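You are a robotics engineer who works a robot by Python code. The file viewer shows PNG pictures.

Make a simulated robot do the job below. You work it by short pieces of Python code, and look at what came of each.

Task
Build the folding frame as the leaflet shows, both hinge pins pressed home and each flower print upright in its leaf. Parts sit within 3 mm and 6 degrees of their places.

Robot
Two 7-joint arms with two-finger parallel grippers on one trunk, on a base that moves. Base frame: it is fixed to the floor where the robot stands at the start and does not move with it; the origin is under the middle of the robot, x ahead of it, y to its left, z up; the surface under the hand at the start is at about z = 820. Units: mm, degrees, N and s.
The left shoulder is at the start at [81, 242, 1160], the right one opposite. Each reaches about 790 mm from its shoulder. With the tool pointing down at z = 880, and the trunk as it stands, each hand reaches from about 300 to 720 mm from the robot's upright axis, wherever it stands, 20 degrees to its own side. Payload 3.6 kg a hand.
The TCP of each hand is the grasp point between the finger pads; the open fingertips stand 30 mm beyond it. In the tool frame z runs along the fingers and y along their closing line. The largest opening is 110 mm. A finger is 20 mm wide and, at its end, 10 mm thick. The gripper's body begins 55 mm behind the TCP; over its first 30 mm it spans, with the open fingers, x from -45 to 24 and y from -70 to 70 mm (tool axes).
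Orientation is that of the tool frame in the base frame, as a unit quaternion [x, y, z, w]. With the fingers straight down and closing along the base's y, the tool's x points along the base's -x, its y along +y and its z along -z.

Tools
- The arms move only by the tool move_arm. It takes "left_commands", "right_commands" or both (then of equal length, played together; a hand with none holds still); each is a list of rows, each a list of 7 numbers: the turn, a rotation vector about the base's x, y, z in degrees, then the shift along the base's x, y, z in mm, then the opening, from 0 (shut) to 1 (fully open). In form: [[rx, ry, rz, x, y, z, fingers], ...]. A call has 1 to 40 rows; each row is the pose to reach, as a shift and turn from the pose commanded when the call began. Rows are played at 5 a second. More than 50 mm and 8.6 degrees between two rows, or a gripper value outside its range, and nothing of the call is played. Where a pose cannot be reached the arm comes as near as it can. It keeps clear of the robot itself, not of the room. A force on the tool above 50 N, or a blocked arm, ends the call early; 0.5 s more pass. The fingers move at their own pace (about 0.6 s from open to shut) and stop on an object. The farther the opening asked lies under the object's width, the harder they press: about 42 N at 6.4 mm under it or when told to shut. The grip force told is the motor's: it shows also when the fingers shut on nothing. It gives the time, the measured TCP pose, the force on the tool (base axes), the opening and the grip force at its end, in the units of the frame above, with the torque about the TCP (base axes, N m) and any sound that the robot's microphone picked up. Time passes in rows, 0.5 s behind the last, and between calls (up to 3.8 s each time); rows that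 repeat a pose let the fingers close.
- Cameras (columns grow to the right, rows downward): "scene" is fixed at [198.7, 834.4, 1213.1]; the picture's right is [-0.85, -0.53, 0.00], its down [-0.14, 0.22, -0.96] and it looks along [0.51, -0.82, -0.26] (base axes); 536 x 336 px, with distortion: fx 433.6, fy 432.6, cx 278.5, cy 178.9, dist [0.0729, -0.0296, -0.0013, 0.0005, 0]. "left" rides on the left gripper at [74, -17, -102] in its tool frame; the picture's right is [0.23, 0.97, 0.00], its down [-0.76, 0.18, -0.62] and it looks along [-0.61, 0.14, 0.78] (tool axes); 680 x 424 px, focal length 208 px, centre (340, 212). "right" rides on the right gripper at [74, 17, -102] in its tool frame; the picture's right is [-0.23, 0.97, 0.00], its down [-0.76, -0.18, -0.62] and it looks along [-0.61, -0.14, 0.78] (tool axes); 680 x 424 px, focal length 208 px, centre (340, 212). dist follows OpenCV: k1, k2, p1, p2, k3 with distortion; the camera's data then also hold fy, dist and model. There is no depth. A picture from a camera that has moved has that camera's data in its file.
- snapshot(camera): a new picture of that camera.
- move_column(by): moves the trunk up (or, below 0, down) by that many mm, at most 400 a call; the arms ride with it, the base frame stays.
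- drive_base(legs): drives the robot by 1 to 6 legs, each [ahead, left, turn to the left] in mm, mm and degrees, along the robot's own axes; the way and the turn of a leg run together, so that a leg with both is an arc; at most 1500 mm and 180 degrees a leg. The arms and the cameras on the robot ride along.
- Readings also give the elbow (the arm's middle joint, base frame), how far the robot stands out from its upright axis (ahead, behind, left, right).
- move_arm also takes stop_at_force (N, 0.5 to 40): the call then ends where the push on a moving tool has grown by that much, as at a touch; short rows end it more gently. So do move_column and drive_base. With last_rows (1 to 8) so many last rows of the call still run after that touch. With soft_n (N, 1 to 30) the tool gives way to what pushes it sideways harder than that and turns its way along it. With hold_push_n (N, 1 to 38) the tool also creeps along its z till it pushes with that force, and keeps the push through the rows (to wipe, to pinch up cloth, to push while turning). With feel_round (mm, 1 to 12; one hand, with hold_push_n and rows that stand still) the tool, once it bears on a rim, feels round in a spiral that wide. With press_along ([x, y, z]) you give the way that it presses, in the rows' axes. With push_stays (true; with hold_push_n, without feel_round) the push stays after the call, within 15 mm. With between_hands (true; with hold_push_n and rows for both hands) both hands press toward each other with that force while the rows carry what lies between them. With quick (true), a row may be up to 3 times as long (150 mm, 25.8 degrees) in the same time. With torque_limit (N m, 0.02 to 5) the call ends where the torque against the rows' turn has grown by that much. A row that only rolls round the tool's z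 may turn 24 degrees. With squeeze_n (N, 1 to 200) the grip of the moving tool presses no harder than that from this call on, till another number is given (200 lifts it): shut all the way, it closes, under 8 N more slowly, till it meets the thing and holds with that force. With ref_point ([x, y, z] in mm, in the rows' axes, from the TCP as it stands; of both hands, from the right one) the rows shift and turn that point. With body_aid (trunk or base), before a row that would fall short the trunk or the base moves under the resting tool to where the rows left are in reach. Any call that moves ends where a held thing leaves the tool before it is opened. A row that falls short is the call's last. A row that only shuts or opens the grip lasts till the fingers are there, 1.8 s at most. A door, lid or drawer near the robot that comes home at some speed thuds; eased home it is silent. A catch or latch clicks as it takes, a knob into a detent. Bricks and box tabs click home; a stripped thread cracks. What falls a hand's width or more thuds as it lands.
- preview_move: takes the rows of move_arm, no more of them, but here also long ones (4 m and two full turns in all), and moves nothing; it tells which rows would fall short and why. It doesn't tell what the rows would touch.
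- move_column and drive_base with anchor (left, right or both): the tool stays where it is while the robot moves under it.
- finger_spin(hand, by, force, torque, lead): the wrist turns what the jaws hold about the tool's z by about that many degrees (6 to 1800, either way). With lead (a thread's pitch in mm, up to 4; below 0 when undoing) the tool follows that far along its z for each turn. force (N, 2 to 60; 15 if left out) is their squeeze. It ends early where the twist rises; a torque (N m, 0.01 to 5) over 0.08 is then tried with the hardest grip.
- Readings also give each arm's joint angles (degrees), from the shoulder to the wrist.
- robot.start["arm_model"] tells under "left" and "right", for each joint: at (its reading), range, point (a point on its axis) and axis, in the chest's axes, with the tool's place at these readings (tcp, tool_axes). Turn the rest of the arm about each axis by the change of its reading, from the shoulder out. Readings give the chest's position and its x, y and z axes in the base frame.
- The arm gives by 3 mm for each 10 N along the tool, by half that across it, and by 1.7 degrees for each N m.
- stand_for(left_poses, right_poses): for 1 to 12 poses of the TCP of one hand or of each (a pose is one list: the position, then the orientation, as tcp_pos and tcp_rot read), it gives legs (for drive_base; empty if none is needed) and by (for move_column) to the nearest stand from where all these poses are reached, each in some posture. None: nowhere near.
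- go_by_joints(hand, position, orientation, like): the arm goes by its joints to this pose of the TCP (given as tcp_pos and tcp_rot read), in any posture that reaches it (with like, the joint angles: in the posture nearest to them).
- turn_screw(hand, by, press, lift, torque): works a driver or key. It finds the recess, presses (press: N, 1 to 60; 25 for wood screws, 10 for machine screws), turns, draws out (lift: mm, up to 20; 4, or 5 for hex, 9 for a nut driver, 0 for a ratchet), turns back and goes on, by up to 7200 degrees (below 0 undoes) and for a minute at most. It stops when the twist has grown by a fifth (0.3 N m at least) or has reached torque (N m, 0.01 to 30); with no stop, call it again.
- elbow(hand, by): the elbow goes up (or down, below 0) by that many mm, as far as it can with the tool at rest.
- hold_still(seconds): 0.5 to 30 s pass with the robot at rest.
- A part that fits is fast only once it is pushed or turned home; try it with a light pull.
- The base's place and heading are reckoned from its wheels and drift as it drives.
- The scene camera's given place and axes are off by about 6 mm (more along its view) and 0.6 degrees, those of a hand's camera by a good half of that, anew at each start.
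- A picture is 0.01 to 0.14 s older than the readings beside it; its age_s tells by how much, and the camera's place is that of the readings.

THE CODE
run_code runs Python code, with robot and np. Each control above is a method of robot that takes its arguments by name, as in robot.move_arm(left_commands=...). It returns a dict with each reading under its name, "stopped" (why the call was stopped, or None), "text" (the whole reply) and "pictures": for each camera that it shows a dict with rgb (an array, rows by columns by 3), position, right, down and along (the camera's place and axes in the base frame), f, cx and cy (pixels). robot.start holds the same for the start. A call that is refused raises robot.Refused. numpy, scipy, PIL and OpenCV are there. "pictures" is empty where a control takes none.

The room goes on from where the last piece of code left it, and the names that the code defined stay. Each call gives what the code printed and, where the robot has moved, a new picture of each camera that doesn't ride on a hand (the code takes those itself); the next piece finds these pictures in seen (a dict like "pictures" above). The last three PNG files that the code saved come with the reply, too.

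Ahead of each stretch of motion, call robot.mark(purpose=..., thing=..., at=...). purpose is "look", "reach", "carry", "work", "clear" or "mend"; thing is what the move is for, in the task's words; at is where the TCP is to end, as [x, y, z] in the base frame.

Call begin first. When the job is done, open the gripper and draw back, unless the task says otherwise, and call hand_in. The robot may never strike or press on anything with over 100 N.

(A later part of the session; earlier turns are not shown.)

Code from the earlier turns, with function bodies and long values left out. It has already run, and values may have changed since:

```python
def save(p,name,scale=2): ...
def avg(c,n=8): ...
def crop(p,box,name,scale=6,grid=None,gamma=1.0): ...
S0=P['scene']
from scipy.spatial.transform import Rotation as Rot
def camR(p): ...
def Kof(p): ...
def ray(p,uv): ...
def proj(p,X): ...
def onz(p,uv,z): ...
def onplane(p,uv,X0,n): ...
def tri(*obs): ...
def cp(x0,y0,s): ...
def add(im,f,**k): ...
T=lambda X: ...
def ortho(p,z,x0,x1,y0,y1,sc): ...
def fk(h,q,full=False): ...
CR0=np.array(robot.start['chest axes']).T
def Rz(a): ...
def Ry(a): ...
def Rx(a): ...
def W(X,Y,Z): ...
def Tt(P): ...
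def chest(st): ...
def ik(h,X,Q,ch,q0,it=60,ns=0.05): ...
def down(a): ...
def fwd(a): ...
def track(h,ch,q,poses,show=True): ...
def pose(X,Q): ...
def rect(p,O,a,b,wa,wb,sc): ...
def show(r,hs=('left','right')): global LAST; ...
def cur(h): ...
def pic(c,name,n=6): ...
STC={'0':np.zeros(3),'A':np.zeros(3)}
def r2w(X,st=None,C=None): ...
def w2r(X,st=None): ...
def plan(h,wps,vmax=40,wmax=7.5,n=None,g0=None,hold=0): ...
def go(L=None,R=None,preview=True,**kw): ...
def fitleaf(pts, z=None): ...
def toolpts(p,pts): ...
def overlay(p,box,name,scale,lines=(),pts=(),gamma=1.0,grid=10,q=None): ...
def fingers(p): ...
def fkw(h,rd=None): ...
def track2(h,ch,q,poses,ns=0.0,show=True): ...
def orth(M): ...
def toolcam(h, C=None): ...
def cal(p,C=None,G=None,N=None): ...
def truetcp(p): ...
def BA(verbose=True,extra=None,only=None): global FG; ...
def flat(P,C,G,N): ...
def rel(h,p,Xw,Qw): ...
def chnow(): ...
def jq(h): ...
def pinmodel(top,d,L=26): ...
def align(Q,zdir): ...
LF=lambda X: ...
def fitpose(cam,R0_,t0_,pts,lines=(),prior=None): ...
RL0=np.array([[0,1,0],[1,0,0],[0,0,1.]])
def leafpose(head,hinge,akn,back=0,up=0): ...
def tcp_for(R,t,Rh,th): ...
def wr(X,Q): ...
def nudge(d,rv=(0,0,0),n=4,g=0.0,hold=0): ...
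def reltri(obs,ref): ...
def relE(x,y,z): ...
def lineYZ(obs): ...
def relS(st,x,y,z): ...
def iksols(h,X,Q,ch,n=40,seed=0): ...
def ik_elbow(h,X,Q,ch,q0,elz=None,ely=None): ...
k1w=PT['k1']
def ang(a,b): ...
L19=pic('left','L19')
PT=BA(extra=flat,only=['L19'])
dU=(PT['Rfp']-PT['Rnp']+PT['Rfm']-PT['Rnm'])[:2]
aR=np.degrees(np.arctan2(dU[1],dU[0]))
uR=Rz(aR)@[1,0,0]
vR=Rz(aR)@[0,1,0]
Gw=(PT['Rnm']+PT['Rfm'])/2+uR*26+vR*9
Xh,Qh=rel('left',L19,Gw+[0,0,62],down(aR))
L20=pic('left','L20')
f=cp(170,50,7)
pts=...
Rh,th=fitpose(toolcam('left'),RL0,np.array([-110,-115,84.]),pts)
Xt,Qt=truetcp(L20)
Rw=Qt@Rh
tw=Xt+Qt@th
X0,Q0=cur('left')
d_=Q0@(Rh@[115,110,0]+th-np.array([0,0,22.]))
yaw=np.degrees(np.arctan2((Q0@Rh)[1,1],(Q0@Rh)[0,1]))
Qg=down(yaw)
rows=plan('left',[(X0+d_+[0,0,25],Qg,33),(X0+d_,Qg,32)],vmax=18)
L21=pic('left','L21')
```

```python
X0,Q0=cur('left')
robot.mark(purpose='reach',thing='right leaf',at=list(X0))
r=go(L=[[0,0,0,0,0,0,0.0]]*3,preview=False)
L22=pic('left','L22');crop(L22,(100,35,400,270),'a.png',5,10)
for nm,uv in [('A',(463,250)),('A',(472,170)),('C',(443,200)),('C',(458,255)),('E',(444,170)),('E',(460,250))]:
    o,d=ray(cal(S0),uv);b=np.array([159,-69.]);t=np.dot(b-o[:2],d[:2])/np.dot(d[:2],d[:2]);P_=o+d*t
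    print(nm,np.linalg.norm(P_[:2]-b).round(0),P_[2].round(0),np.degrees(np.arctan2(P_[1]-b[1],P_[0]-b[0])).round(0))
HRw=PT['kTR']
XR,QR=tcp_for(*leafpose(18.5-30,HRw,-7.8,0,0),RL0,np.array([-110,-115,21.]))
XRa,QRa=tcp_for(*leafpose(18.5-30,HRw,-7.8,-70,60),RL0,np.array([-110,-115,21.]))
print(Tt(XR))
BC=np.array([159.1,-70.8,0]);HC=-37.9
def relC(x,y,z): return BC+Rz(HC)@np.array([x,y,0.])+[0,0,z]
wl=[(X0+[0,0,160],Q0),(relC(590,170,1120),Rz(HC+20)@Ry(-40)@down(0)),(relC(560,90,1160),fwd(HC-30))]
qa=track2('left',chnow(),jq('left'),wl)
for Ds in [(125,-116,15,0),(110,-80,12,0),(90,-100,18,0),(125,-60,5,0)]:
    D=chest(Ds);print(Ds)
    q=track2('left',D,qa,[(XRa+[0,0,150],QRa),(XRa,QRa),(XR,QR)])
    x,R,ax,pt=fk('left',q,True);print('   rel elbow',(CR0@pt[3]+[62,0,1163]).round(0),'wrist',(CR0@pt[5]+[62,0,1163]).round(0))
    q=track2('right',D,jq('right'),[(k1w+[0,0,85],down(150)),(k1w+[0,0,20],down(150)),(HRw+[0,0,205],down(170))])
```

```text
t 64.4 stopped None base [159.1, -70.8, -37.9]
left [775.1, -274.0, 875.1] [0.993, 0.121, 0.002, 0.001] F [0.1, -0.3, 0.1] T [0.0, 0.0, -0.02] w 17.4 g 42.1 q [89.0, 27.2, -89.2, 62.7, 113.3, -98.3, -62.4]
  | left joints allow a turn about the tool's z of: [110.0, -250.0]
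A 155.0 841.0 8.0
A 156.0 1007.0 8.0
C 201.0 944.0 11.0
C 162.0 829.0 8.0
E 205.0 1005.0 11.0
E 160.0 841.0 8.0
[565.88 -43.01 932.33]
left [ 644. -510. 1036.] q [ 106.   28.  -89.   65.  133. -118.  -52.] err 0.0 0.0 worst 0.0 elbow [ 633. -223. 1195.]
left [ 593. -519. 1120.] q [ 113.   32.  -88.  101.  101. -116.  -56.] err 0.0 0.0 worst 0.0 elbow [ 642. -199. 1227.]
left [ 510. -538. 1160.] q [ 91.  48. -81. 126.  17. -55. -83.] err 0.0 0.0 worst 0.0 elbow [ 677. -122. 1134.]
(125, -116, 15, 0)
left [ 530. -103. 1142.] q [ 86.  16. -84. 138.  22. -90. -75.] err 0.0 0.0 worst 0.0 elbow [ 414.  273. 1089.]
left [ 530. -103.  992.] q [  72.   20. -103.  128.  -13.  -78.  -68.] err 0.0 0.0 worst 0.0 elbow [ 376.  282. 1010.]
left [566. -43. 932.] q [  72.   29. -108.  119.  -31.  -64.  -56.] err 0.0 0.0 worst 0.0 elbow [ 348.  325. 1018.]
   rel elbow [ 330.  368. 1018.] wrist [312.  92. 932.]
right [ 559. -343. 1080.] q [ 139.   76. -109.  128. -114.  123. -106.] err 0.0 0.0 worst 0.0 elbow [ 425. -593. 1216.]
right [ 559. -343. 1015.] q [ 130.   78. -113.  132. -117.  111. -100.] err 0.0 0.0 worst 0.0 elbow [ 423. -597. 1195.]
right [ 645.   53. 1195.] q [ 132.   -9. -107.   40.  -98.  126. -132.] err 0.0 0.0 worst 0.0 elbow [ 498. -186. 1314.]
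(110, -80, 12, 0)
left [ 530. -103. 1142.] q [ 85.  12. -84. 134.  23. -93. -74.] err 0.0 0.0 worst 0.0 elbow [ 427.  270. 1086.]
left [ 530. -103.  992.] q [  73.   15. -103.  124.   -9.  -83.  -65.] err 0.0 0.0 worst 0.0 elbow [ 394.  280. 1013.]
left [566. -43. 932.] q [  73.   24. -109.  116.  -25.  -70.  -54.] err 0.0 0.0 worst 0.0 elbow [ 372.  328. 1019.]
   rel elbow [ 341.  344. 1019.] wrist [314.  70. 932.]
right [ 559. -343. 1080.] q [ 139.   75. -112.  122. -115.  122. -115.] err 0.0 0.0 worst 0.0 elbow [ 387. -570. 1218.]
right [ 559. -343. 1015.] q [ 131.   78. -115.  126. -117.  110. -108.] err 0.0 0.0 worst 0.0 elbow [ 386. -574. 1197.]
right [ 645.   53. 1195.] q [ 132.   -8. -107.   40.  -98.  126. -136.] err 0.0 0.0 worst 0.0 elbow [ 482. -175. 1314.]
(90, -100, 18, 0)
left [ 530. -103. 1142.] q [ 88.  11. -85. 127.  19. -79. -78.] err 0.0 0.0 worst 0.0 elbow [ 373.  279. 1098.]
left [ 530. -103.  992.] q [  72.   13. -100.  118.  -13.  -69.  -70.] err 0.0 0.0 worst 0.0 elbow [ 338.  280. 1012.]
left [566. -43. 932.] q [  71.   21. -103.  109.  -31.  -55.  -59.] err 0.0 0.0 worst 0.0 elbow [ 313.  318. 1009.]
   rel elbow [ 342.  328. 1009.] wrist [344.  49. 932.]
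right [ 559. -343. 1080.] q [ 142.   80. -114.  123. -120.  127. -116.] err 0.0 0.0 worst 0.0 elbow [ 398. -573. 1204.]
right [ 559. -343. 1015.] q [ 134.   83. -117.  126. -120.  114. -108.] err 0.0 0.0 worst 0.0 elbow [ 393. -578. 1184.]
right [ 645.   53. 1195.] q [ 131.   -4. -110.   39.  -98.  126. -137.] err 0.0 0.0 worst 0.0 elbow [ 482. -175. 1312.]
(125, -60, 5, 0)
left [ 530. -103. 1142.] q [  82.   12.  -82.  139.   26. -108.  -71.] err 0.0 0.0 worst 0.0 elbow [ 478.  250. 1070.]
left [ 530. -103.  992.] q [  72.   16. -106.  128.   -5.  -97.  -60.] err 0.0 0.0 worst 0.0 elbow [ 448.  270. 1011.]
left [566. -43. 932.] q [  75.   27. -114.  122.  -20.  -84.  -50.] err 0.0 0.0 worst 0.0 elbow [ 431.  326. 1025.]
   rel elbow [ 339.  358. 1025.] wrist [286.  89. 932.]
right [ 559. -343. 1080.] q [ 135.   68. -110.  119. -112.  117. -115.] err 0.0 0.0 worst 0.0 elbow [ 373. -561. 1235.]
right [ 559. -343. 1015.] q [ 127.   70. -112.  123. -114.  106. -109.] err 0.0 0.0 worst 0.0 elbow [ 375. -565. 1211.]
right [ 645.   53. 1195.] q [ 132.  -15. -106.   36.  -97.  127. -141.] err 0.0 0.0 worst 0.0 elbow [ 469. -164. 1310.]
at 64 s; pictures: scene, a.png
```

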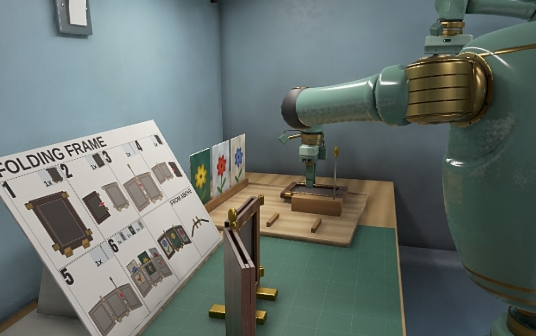

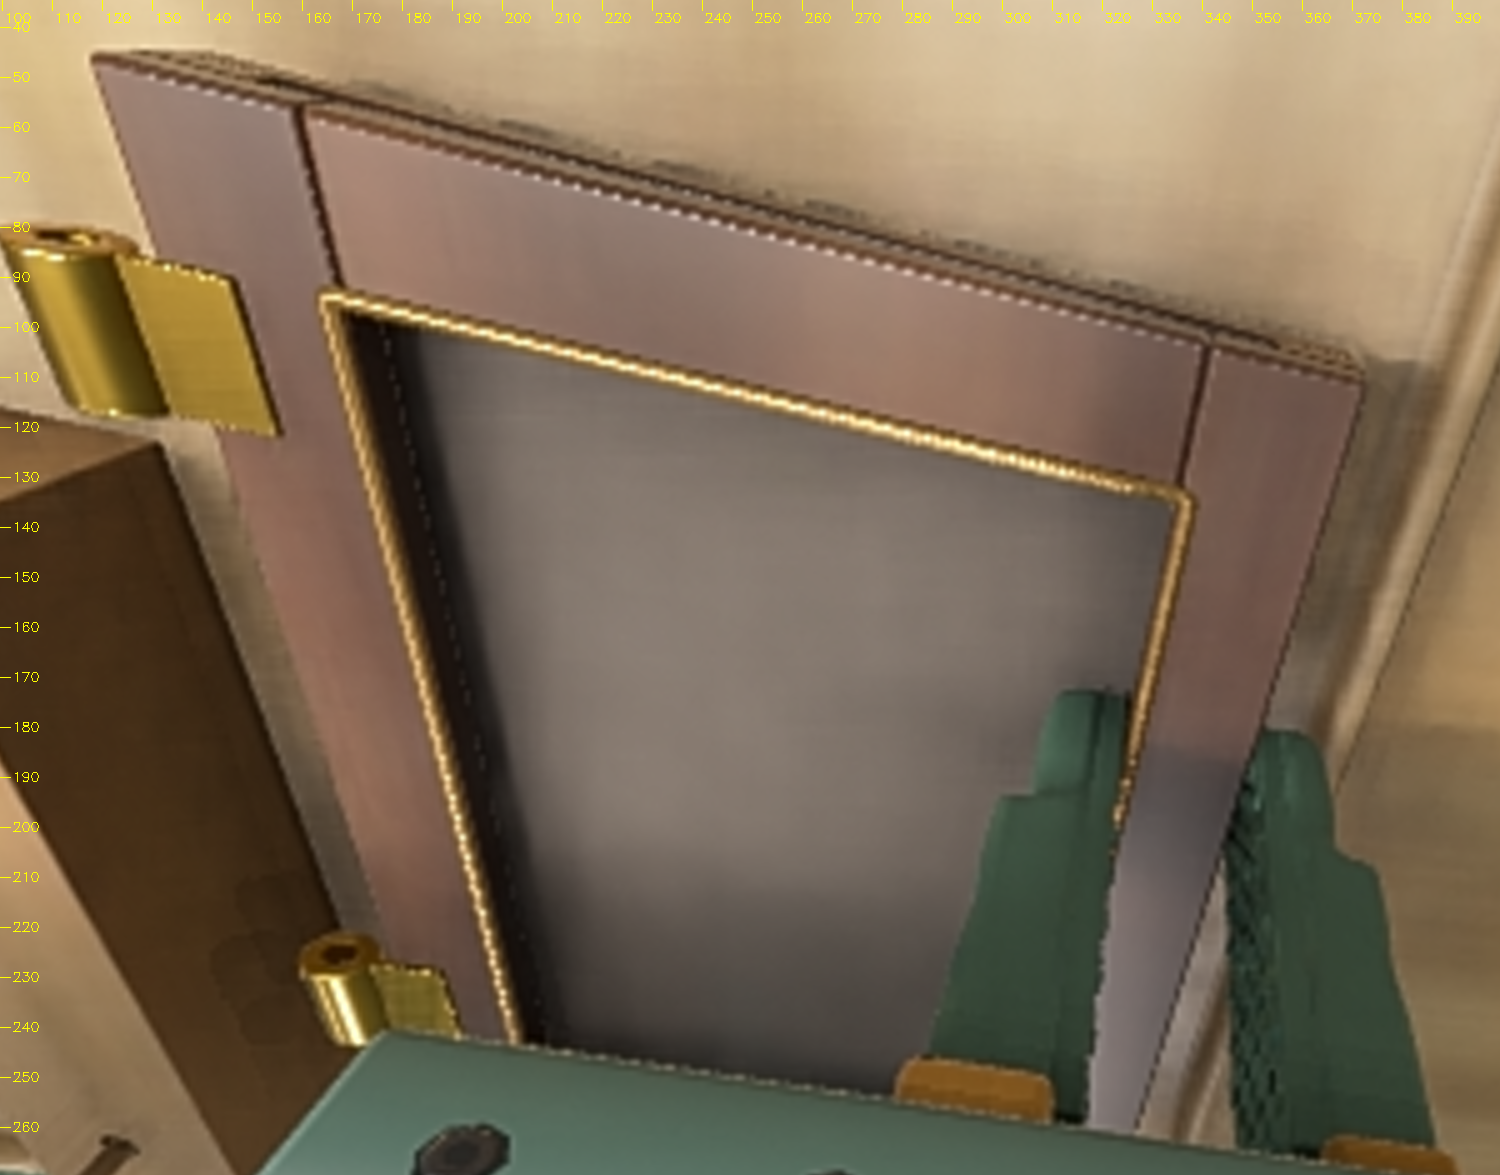

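```python
X0,Q0=cur('left')
robot.mark(purpose='carry',thing='right leaf',at=list(XR))
rows=plan('left',[(X0+[0,0,50],Q0,None),(X0+[4,-6,165],Q0,None),(relC(590,165,1125),Rz(HC+20)@Ry(-40)@down(0),None),(relC(550,85,1160),fwd(HC-35),None)],vmax=28,wmax=6.5)
print(len(rows))
r=go(L=rows)
L23=pic('left','L23');save(L23,'a.png')
a=crop(L22,(100,35,400,270),None,5,10);b=crop(L23,(100,35,400,270),'b.png',5,10)
```

```text
33
t 71.3 stopped None base [159.1, -70.8, -37.9]
left [646.0, -341.7, 1161.0] [0.569, -0.421, 0.569, 0.418] F [-0.5, -0.4, -0.8] T [0.04, 0.08, 0.02] w 17.4 g 42.1 q [88.9, 49.9, -77.2, 127.0, 18.8, -48.6, -89.3]
  | left joints allow a turn about the tool's z of: [150.0, -290.0]
at 71 s; pictures: scene, a.png, b.png
```

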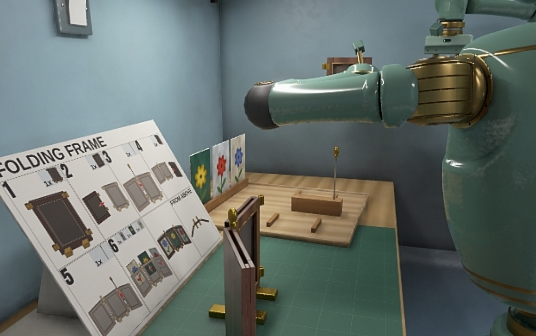

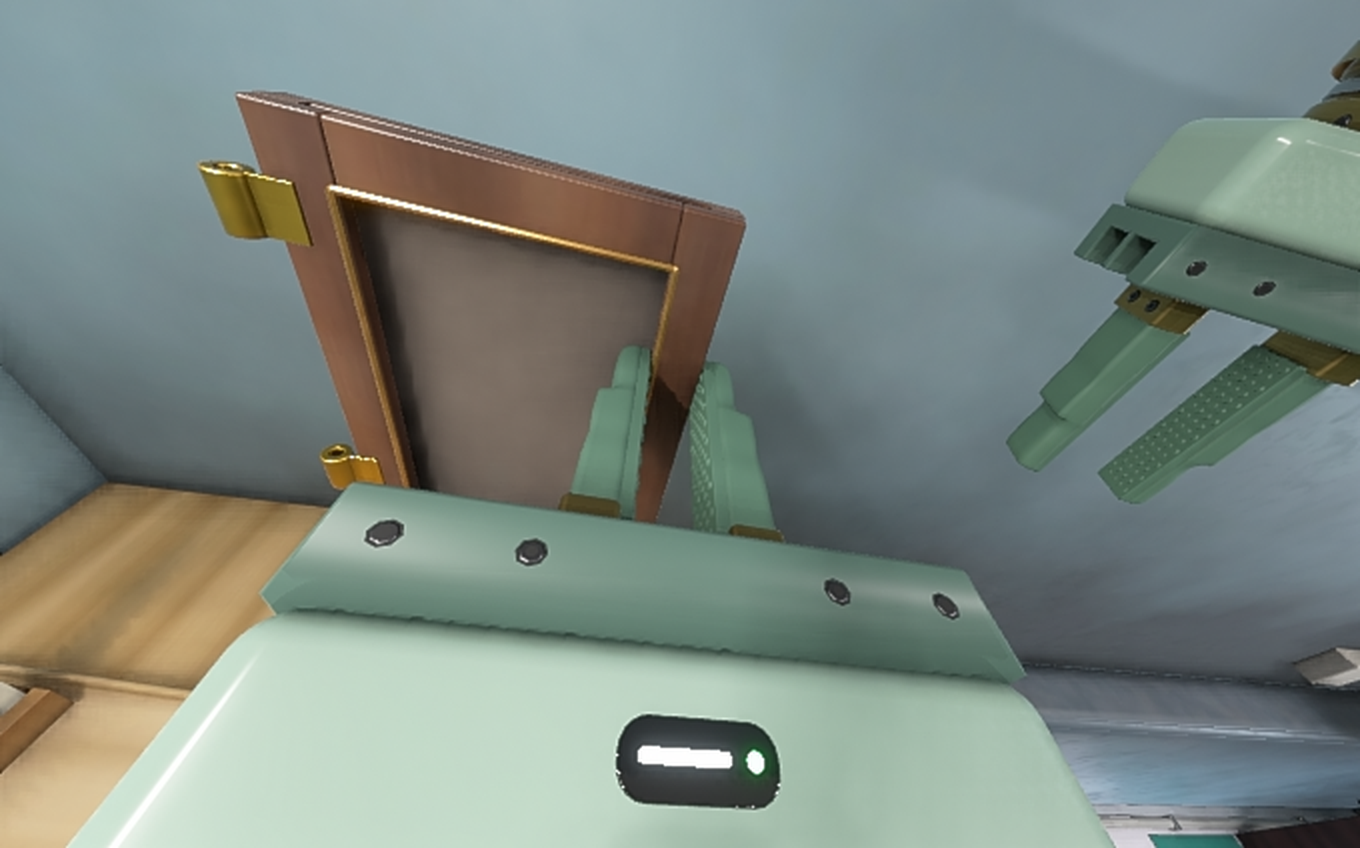

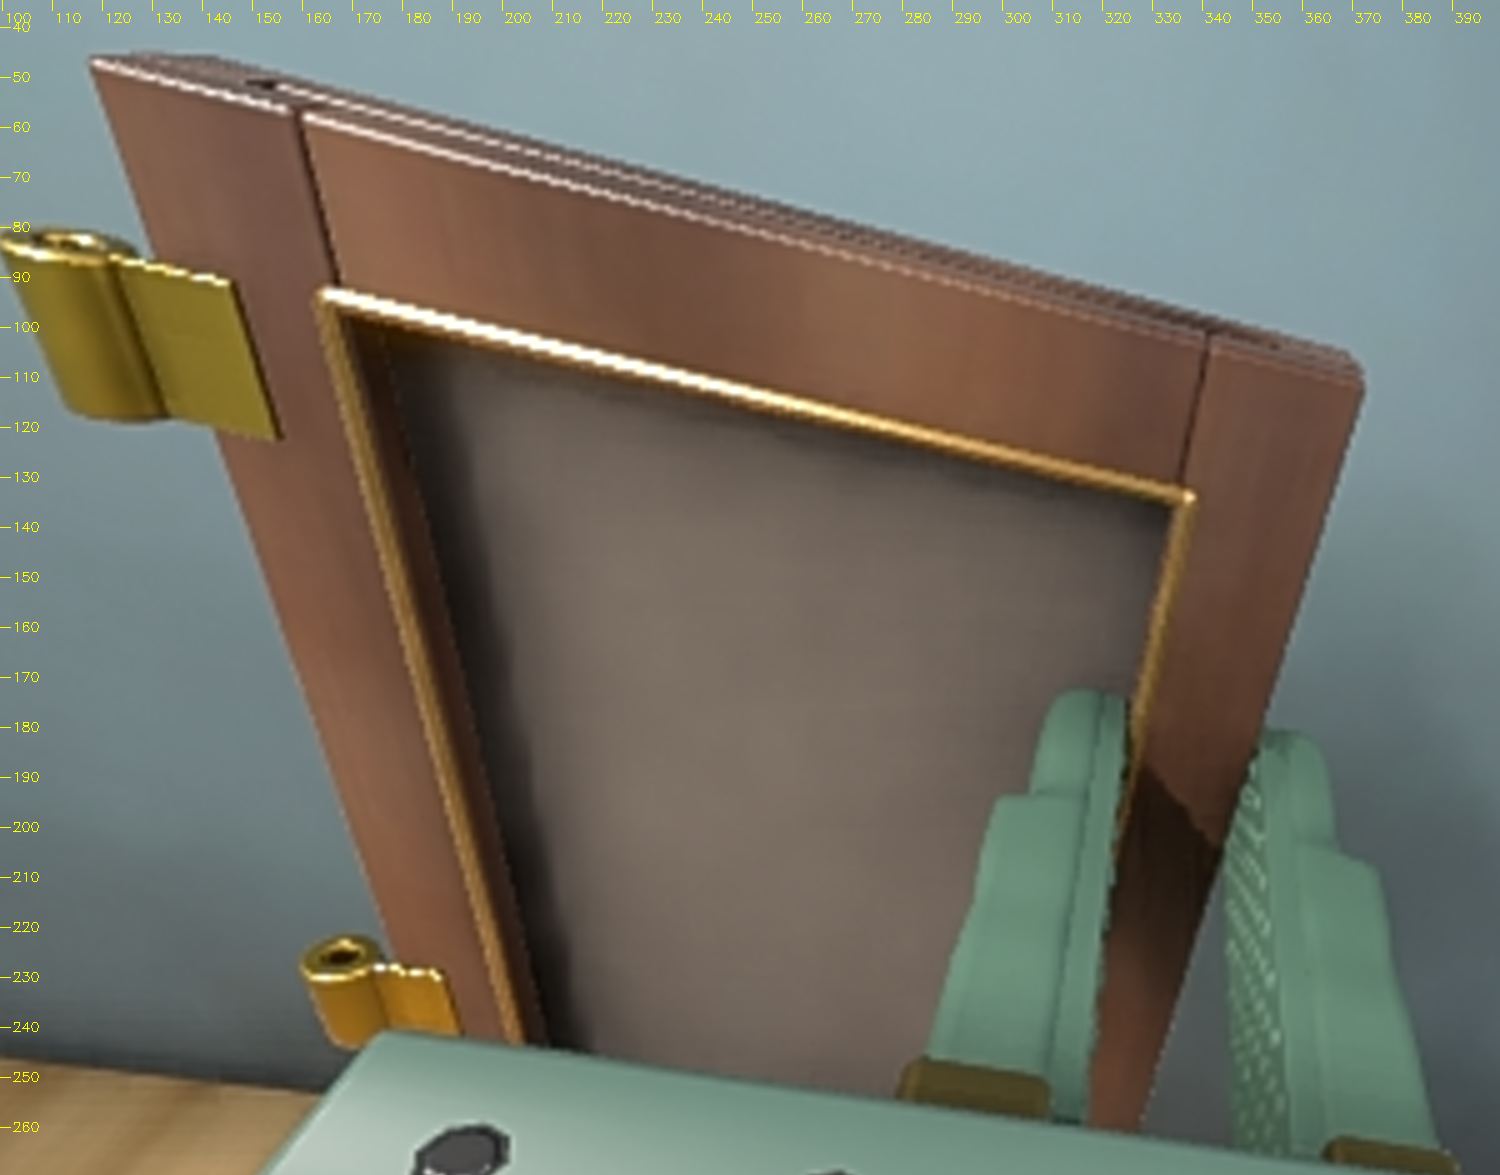

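```python
f=cp(100,35,5)
pts=[((16.3,151.9,-.7),f(326,296)),((107.7,151.9,-.7),f(1186,499)),((124,168,0),f(1365,383)),((0,168,0),f(90,63)),((-7.8,151.4,-.8),f(68,243)),((-7.8,52,-.8),f(340,958))]
lines=[((16.3,20,-.7),(16.3,150,-.7),f(513,1035)),((124,0,0),(124,168,0),f(1140,1122)),((124,0,0),(124,168,0),f(1266,720)),((0,0,0),(0,168,0),f(395,950)),((107.7,20,-.7),(107.7,150,-.7),f(1137,750))]
RRh,tRh=fitpose(toolcam('left'),RL0,np.array([-110,-115,21.]),pts,lines);print(RRh.round(4).tolist(),tRh)
r=robot.drive_base(legs=[[0,0,73.8]]);show(r);print(r['stands out'])
STAND='D';STC['D']=np.zeros(3)
L24=pic('left','L24');R14=pic('right','R14');S9=pic('scene','S9')
save(L24,'a.png');save(R14,'b.png')
```

```text
dx [-0.48  0.23 -1.06 -0.24 -0.55 -0.27] sd [0.09 0.17 0.32 0.35 0.14 0.09] res [ 0.1  0.4  0.2 -0.  -0.   0.3  0.2 -0.6 -0.2  0.   0.1  0.  -0.6 -0.7  0.3  0.5  0.8]
[[0.0047, 0.9999, -0.0096], [1.0, -0.0047, 0.0043], [-0.0042, 0.0096, 0.9999]] [-110.48 -114.77   19.94]
t 75.0 stopped None base [155.6, -70.6, 36.5]
left [555.1, 328.7, 1160.6] [0.708, 0.009, 0.706, -0.011] F [-1.0, -0.2, -1.3] T [-0.09, 0.05, 0.02] w 17.4 g 41.6 q [88.9, 49.7, -77.2, 126.9, 18.8, -48.7, -89.2]
right [602.0, 125.1, 1172.0] [0.117, 0.993, -0.003, 0.003] F [0.1, -0.5, 0.0] T [-0.02, -0.01, 0.0] w 36.3 g 0.1 q [133.4, 26.5, -98.7, 92.1, -100.2, 118.4, -105.4]
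[589.0, 319.0, 529.0, 423.0]
at 75 s; pictures: scene, a.png, b.png
```

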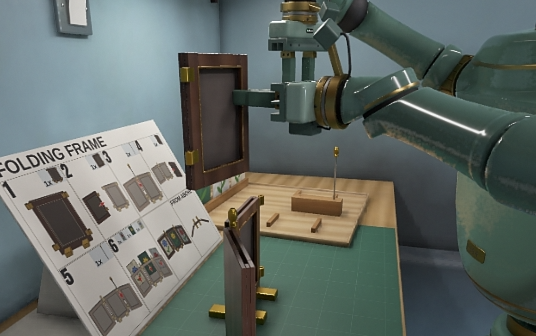

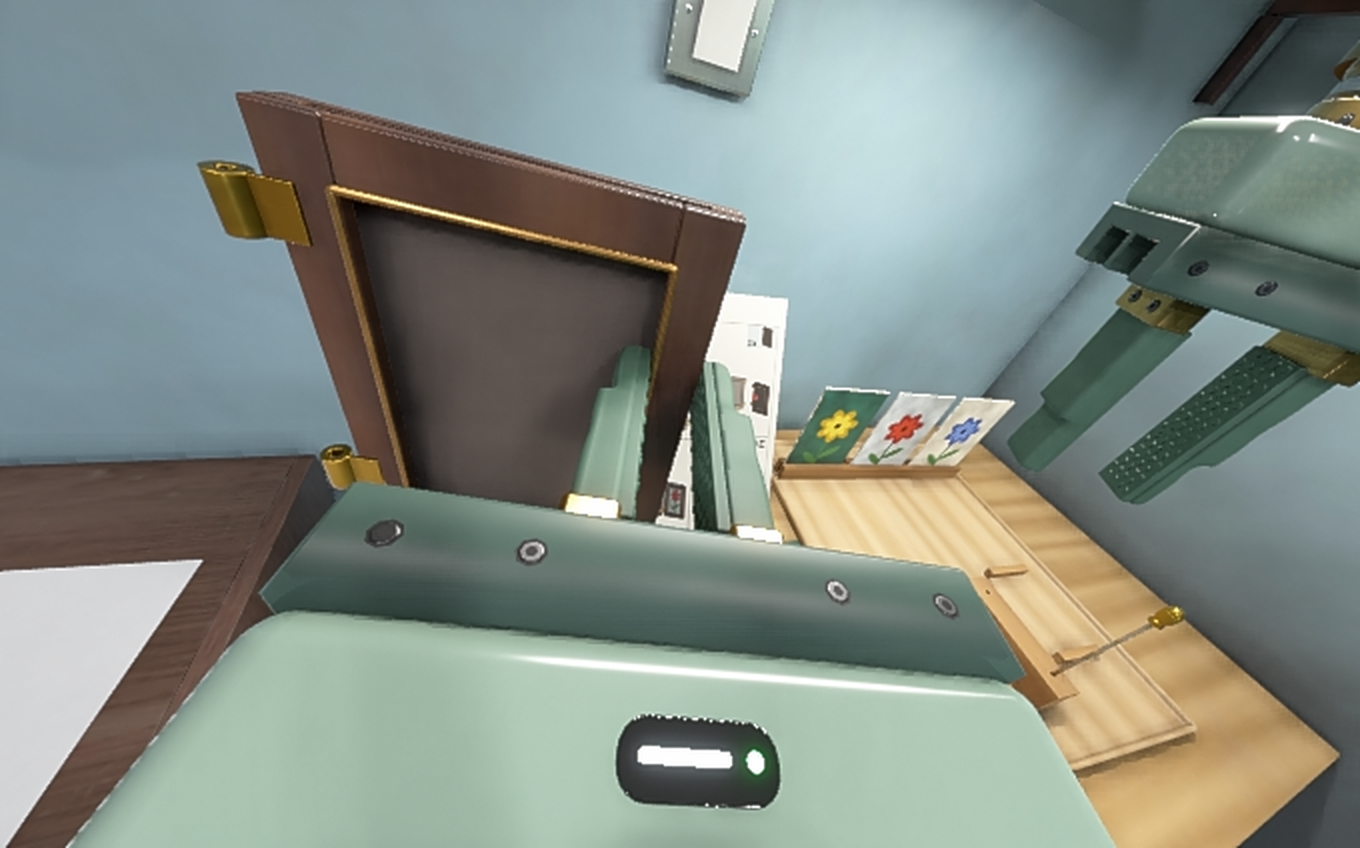

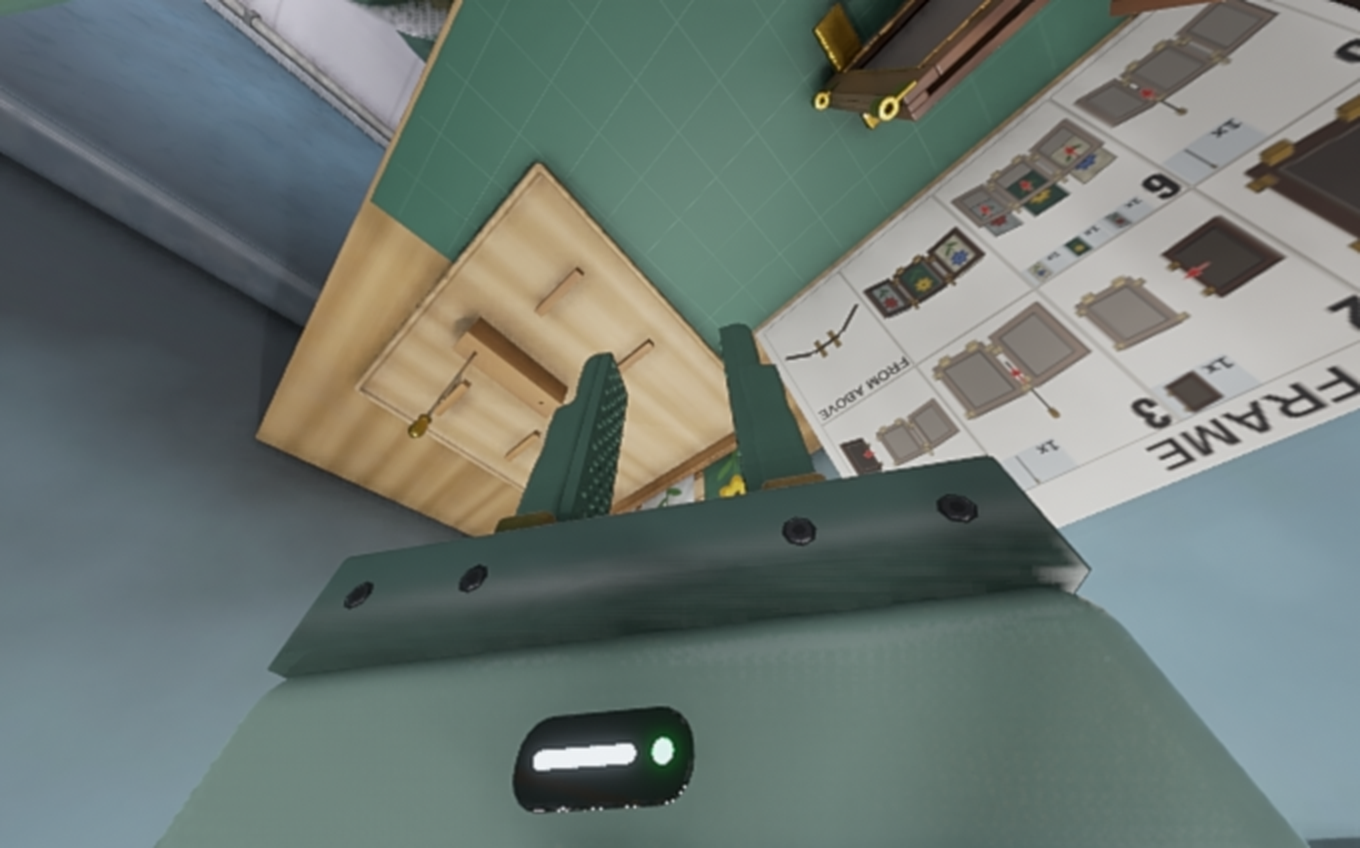

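```python
crop(R14,(395,0,495,75),'a.png',12,10,gamma=0.8)
crop(R14,(170,70,300,230),'b.png',8,10)
crop(L24,(380,180,610,360),'c.png',7,10)
```

```text
at 75 s; pictures: a.png, b.png, c.png
```

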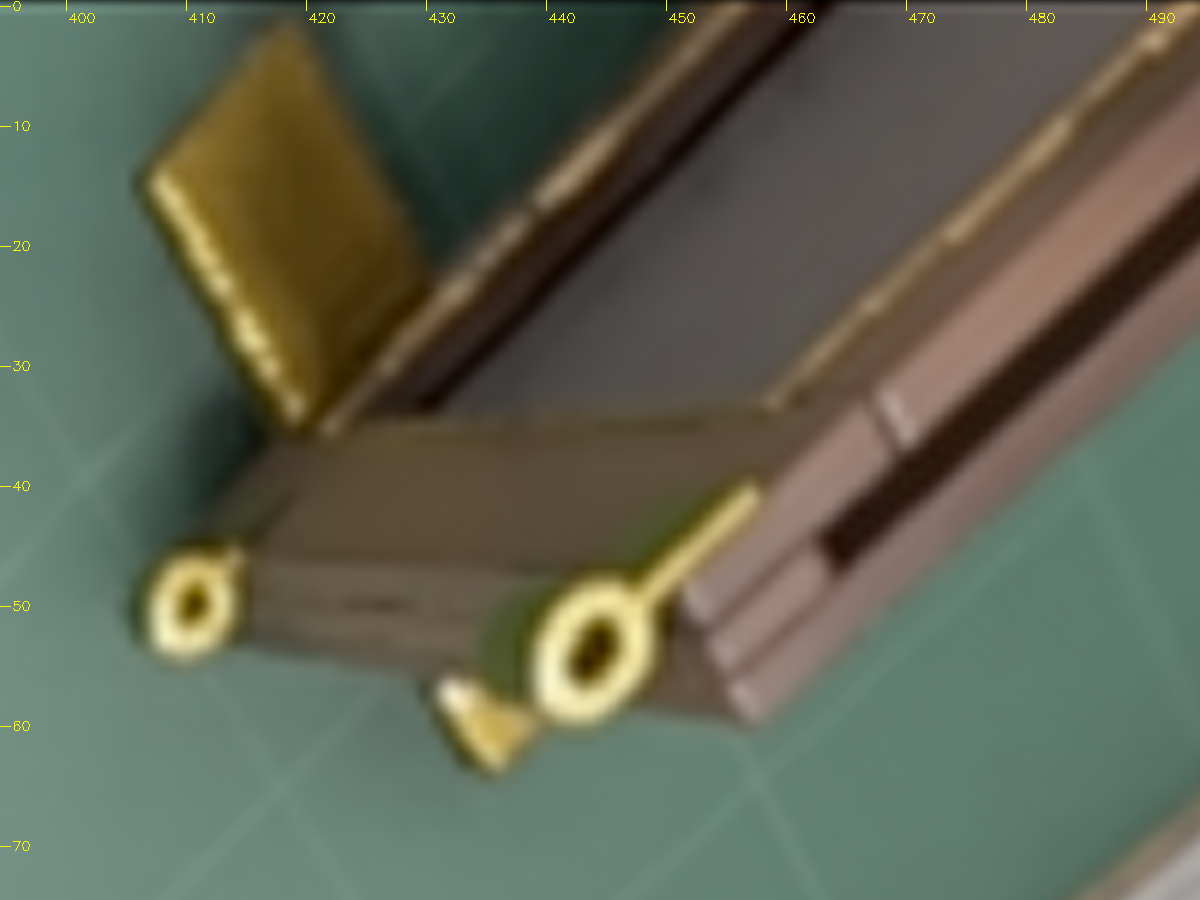

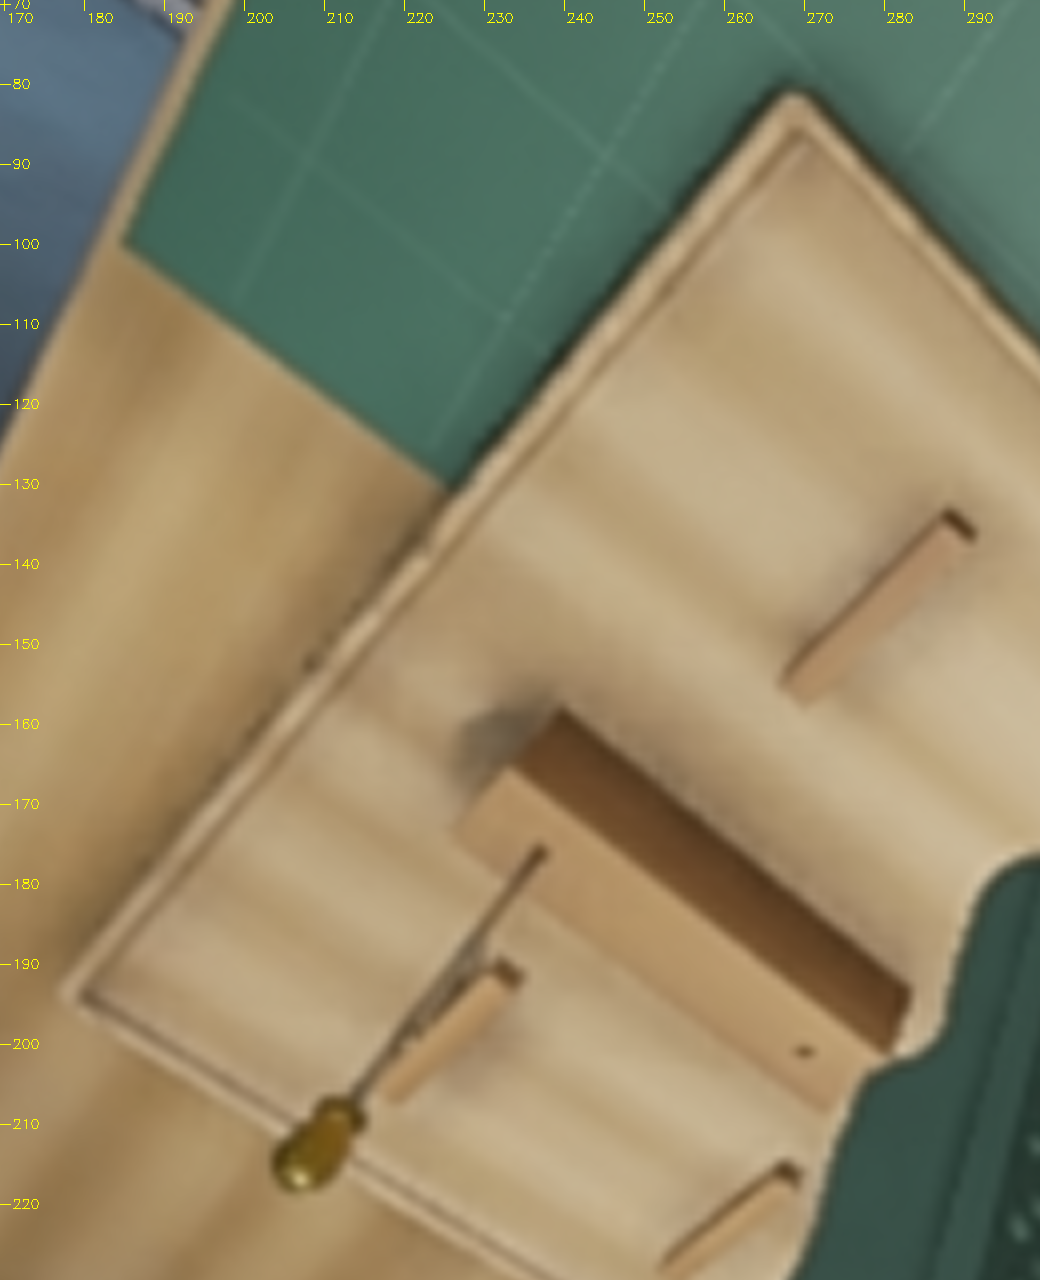

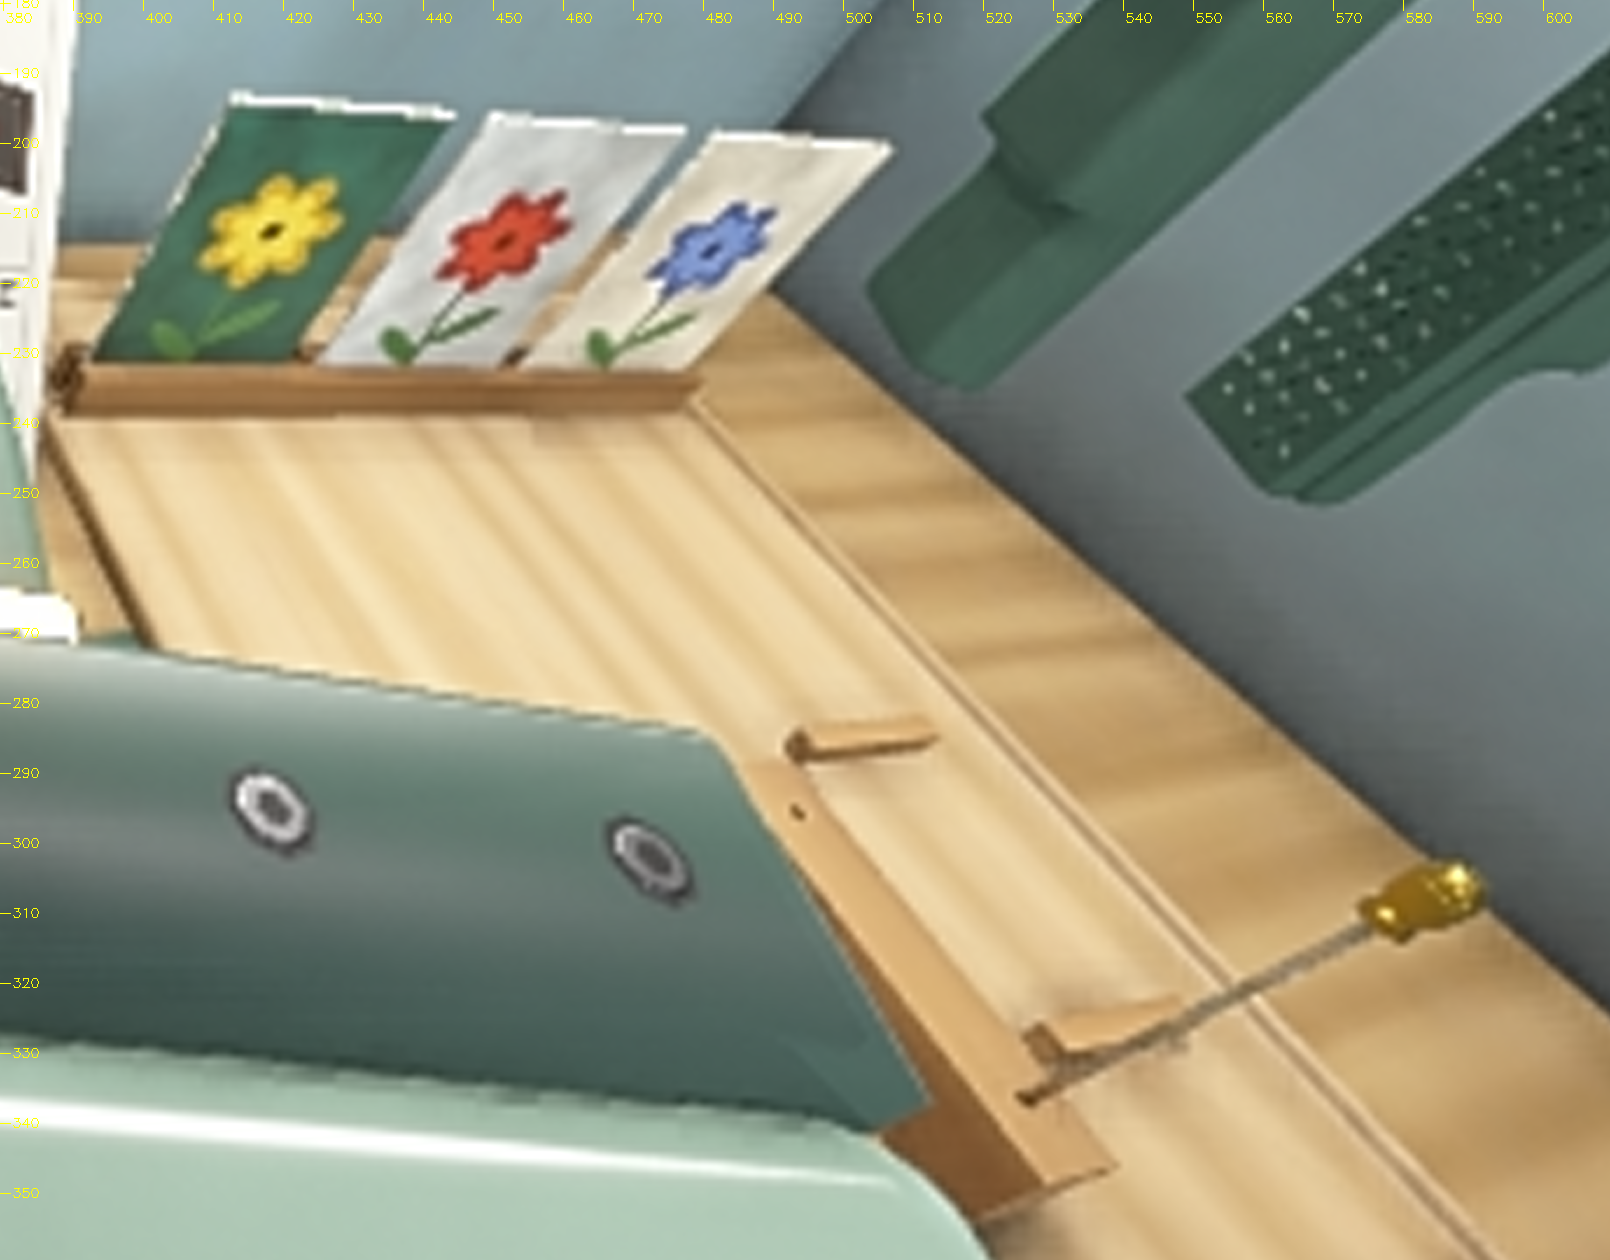

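```python
add('R12',cp(305,70,8),kTR2=(96,1006),kBR2=(138,719),mSR=(195,1015),mSL=(694,868),wSR=(886,763),wSL=(1440,293))
add('L18',cp(355,155,5.5),kTR2=(1502,592),kBR2=(920,920))
add('S8',cp(195,180,8),kTR2=(530,126),kBR2=(533,696),mSR=(465,146),wSL=(410,670),wSR=(280,401))
add('R14',cp(395,0,12),kTR2=(594,652),kBR2=(193,604),mSR=(828,563))
add('R14',cp(170,70,8),Tp=(793,84),Tm=(56,997),Bnp=(510,768),Bnm=(448,829),p1b=(540,851),p2b=(805,1051),k1=(310,1156))
add('L24',cp(380,180,7),yTL=(229,97),yTR=(457,115),rTL=(488,117),rTR=(688,131),bTL=(711,135),bTR=(893,147),yC=(271,232),rC=(505,241),bC=(711,249),p2b=(797,812),p1b=(1028,1099),Bnm=(1119,1165),k1=(1440,895))
def flat2(P,C,G,N): return np.concatenate([flat(P,C,G,N),(P['kTR2']-P['kBR2'])[:2]/0.2,[(P[n][2]-P['kTR'][2])/0.2 for n in ('kTR2','mSR','wSR','wSL')],[(P['kBR2'][2]-P['kBR'][2])/0.2],[(P[n][2]-P['yTR'][2])/0.4 for n in ('yTL','rTL','rTR','bTL','bTR')]])
PT=BA(extra=flat2,only=['R12','L18','R14','L24']);print(PT['kTR'],PT['kTL'])
```

```text
{'scene': array([ 1.76,  2.59, -4.76,  0.14, -0.08,  0.27]), 'left': array([ 3.65, -5.12, -3.7 ,  0.09, -0.02,  0.12]), 'right': array([ 2.17, -1.16,  1.24,  0.32, -0.37, -0.27])} {'0': array([0., 0., 0.]), 'A': array([ 0.5 , -0.97,  0.12]), 'E': array([ 0.76, -5.74, -0.36]), 'C': array([-1.26,  1.13,  0.5 ]), 'D': array([ 0.01, -0.92,  0.3 ])} [ 9.46  0.9  29.55] {'R12': array([-0.29,  0.47,  0.26,  0.07,  0.02,  0.05]), 'L18': array([ 0.02, -0.45,  0.19, -0.03,  0.01,  0.03]), 'R14': array([-0.02, -0.47,  0.21,  0.01, -0.06,  0.01]), 'L24': array([-0.02,  0.24,  0.48,  0.02,  0.01, -0.06])}
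Bnm [ 624.2 -160.4  866.7] L0(0.3,-0.3) R0(-0.1,-0.0) S0(-0.5,-0.3) L1(-0.1,-0.1) R1(0.2,0.2) R2(0.3,-0.1) R5(0.2,-0.6) L19(0.1,0.1) R14(-0.4,1.0) L24(0.1,0.0)
Bnp [ 616.6 -130.3  865.4] L0(-0.0,0.1) R0(-0.5,-0.1) S0(-0.8,0.2) L1(0.1,0.6) R1(0.0,0.3) R2(-0.1,-0.2) R5(-0.2,-0.4) R14(-0.1,-0.1)
Tm [ 619.  -337.   834.6] L0(-0.1,-0.3) R0(-0.0,0.4) S0(-0.2,-0.2) R14(0.3,-0.3)
Tp [525.7  26.1 832.5] L0(-1.0,-0.0) R0(-0.0,-0.8) S0(-0.4,0.0) R14(0.5,-0.0)
bC [ 979.5 -184.1  927.7] S0(-0.0,-0.1) R5(0.2,0.1) L24(0.4,0.2)
bTL [ 960.8 -125.1  993.5] S0(0.3,0.2) R5(0.1,0.0) L24(-0.0,-0.3)
bTR [ 985.5 -227.7  993.6] S0(0.0,0.2) R5(-0.0,0.2) L24(-0.1,0.1)
k1 [ 640.3 -143.4  994.5] R1(-0.3,0.1) S0(-0.1,0.2) R2(0.1,0.2) L6(0.1,0.4) L19(-0.3,0.3) R14(0.0,-0.1) L24(-0.5,-0.3)
kBR2 [592.2 259.2 856.8] R12(-0.0,0.4) L18(0.0,-0.1) S8(0.1,0.3) R14(-0.0,0.1)
kTR2 [592.2 259.2 990.3] R12(0.2,0.1) L18(-0.0,-0.0) S8(0.1,-0.2) R14(-0.2,-0.2)
mSR [595.1 279.  990.3] R12(-0.1,0.2) S8(0.0,0.0) R14(0.0,-0.1)
p1b [ 639.  -139.9  867.1] L0(-0.4,-0.3) R0(0.0,0.3) S0(0.2,0.1) L1(0.1,-0.1) R1(0.4,0.5) L2(0.2,0.2) R2(-0.0,-0.1) R5(0.1,-0.3) L19(0.1,-0.2) R14(0.0,-0.0) L24(-0.3,0.2)
p2b [ 726.2 -117.9  867.1] L0(-0.1,-0.2) R0(0.1,-0.0) S0(0.0,-0.0) L1(0.4,-0.1) R1(0.2,0.2) L2(-0.1,0.0) R2(0.1,0.1) R5(-0.3,0.1) L19(0.1,-0.1) R14(0.1,0.1) L24(0.3,0.3)
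rC [944.8 -62.5 930.2] R2(-0.1,-0.0) S0(0.1,-0.1) R1(0.2,0.4) R5(0.2,0.0) L24(-0.0,0.2)
rTL [933.7 -13.1 993.2] R2(0.0,-0.2) S0(-0.1,-0.2) R5(-0.3,0.3) L24(0.3,-0.2)
rTR [ 957.1 -112.6  993.6] S0(0.1,0.3) R5(0.1,0.2) L24(0.1,0.1)
wSL [462.1 479.4 990.3] R12(-0.1,-0.1) S8(-0.1,0.1)
wSR [540.3 410.  990.3] R12(-0.1,-0.2) S8(-0.1,-0.1)
yC [915.8  53.6 930.2] R2(-0.1,-0.1) S0(0.1,0.1) L1(-0.2,0.3) R5(0.2,0.1) L24(0.0,0.0)
yTL [901.9 104.8 993.7] S0(-0.1,0.2) R5(0.1,0.0) L24(0.2,0.1)
yTR [928.1   4.  993.5] R2(-0.1,-0.1) S0(0.1,-0.2) R5(0.2,0.1) L24(-0.2,-0.2)
[593.8  259.02 990.29] [548.05 391.04 990.17]
at 75 s; pictures: none, as the robot has not moved
```

```python
HR=PT['kTR2'].copy();aM=18.3;ZT=HR[2]-168
aa=Rz(aM-120)@[1,0,0];cc=Rz(aM-30)@[1,0,0]
Xa,Qa=wr(*tcp_for(*leafpose(aM-30,HR,-7.8,-22,4.5),RRh,tRh))
Xb,_=wr(*tcp_for(*leafpose(aM-30,HR,-7.8,-60,70),RRh,tRh))
Xc,_=wr(*tcp_for(*leafpose(aM-30,HR,-7.8,-45,205),RRh,tRh))
print(Xa,Xb,Xc)
wl=[(Xc,Qa),(Xb,Qa),(Xa,Qa)]
q=track2('left',chnow(),jq('left'),wl)
Lr=plan('left',[(X,Q,None) for X,Q in wl],vmax=27)
k1=w2r(PT['k1'])
q=track2('right',chnow(),jq('right'),[(k1+[0,0,85],down(160)),(k1+[0,0,20],down(160)),(k1+[0,0,80],down(160)),(w2r(HR)+[0,0,205],down(170)),(w2r(HR)+[0,0,35],down(170))])
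Rr=plan('right',[(k1+[-5,50,135],down(163),None),(k1+[0,0,85],down(160),None)],n=len(Lr)-6)
# clearance of the held leaf from the frame along the rows
X0,Q0=cur('left')
for row in Lr[::2]:
    X=X0+row[3:6];Q=Rot.from_rotvec(np.radians(row[:3])).as_matrix()@Q0
    k=X+Q@(RRh@[-13,0,0]+tRh);print(((k-w2r(HR))@aa).round(0),(k[2]-990).round(0),end=' | ')
```

```text
[543.58 122.26 936.51] [ 535.68   85.09 1002.01] [ 538.8    99.77 1137.01]
left [ 542.  -80. 1137.] q [ 82.  19. -82. 137.  18. -80. -82.] err 0.0 0.0 worst 0.0 elbow [ 387.  299. 1073.]
left [ 534.  -93. 1002.] q [ 67.  20. -97. 128. -14. -70. -76.] err 0.0 0.0 worst 0.0 elbow [348. 292. 992.]
left [554. -60. 937.] q [  64.   25. -101.  118.  -31.  -59.  -67.] err 0.0 0.0 worst 0.0 elbow [322. 314. 982.]
right [ 558. -342. 1079.] q [ 142.   81. -111.  131. -117.  127. -118.] err 0.0 0.0 worst 0.0 elbow [ 429. -592. 1201.]
right [ 558. -342. 1014.] q [ 134.   84. -115.  135. -120.  115. -111.] err 0.0 0.0 worst 0.0 elbow [ 424. -597. 1181.]
right [ 558. -342. 1074.] q [ 141.   82. -111.  132. -117.  126. -118.] err 0.0 0.0 worst 0.0 elbow [ 429. -593. 1199.]
right [ 645.   54. 1195.] q [ 132.   -3. -105.   48.  -99.  124. -127.] err 0.0 0.0 worst 0.0 elbow [ 517. -197. 1319.]
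right [ 645.   54. 1025.] q [ 114.    4. -103.   69. -104.  102. -103.] err 0.0 0.0 worst 0.0 elbow [ 567. -224. 1232.]
-182.0 60.0 | -143.0 60.0 | -80.0 58.0 | -26.0 53.0 | 14.0 47.0 | 37.0 39.0 | 46.0 14.0 | 52.0 -41.0 | 55.0 -96.0 | 38.0 -137.0 | 20.0 -160.0 |
at 75 s; pictures: none, as the robot has not moved
```

```python
robot.mark(purpose='carry',thing='right leaf; the right hand reaches for the second hinge pin',at=list(Xa))
r=go(L=Lr,R=Rr);print(Tt(r['left_elbow']),Tt(r['right_elbow']))
R15=pic('right','R15');L25=pic('left','L25');S10=pic('scene','S10')
crop(R15,(290,85,450,215),'a.png',9,10);save(L25,'b.png');crop(S10,(215,150,365,320),'c.png',8,10,gamma=0.8)
```

```text
t 79.7 stopped None base [155.6, -70.6, 36.5]
left [542.0, 121.2, 936.0] [0.701, -0.073, 0.706, 0.071] F [0.0, -0.9, -0.9] T [-0.03, 0.04, 0.0] w 17.4 g 41.8 q [65.1, 25.1, -102.4, 118.6, -30.3, -60.3, -65.2]
right [639.9, -143.6, 1079.4] [0.173, 0.985, 0.001, -0.003] F [-0.5, -0.2, 0.5] T [-0.01, 0.0, -0.04] w 36.3 g 0.2 q [141.5, 81.5, -110.3, 131.2, -116.5, 127.0, -118.2]
  | left joints allow a turn about the tool's z of: [160.0, -290.0]
  | right joints allow a turn about the tool's z of: [290.0, -50.0]
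[325.77 312.74 990.7 ] [ 427.69 -591.42 1198.2 ]
at 80 s; pictures: scene, a.png, b.png, c.png
```

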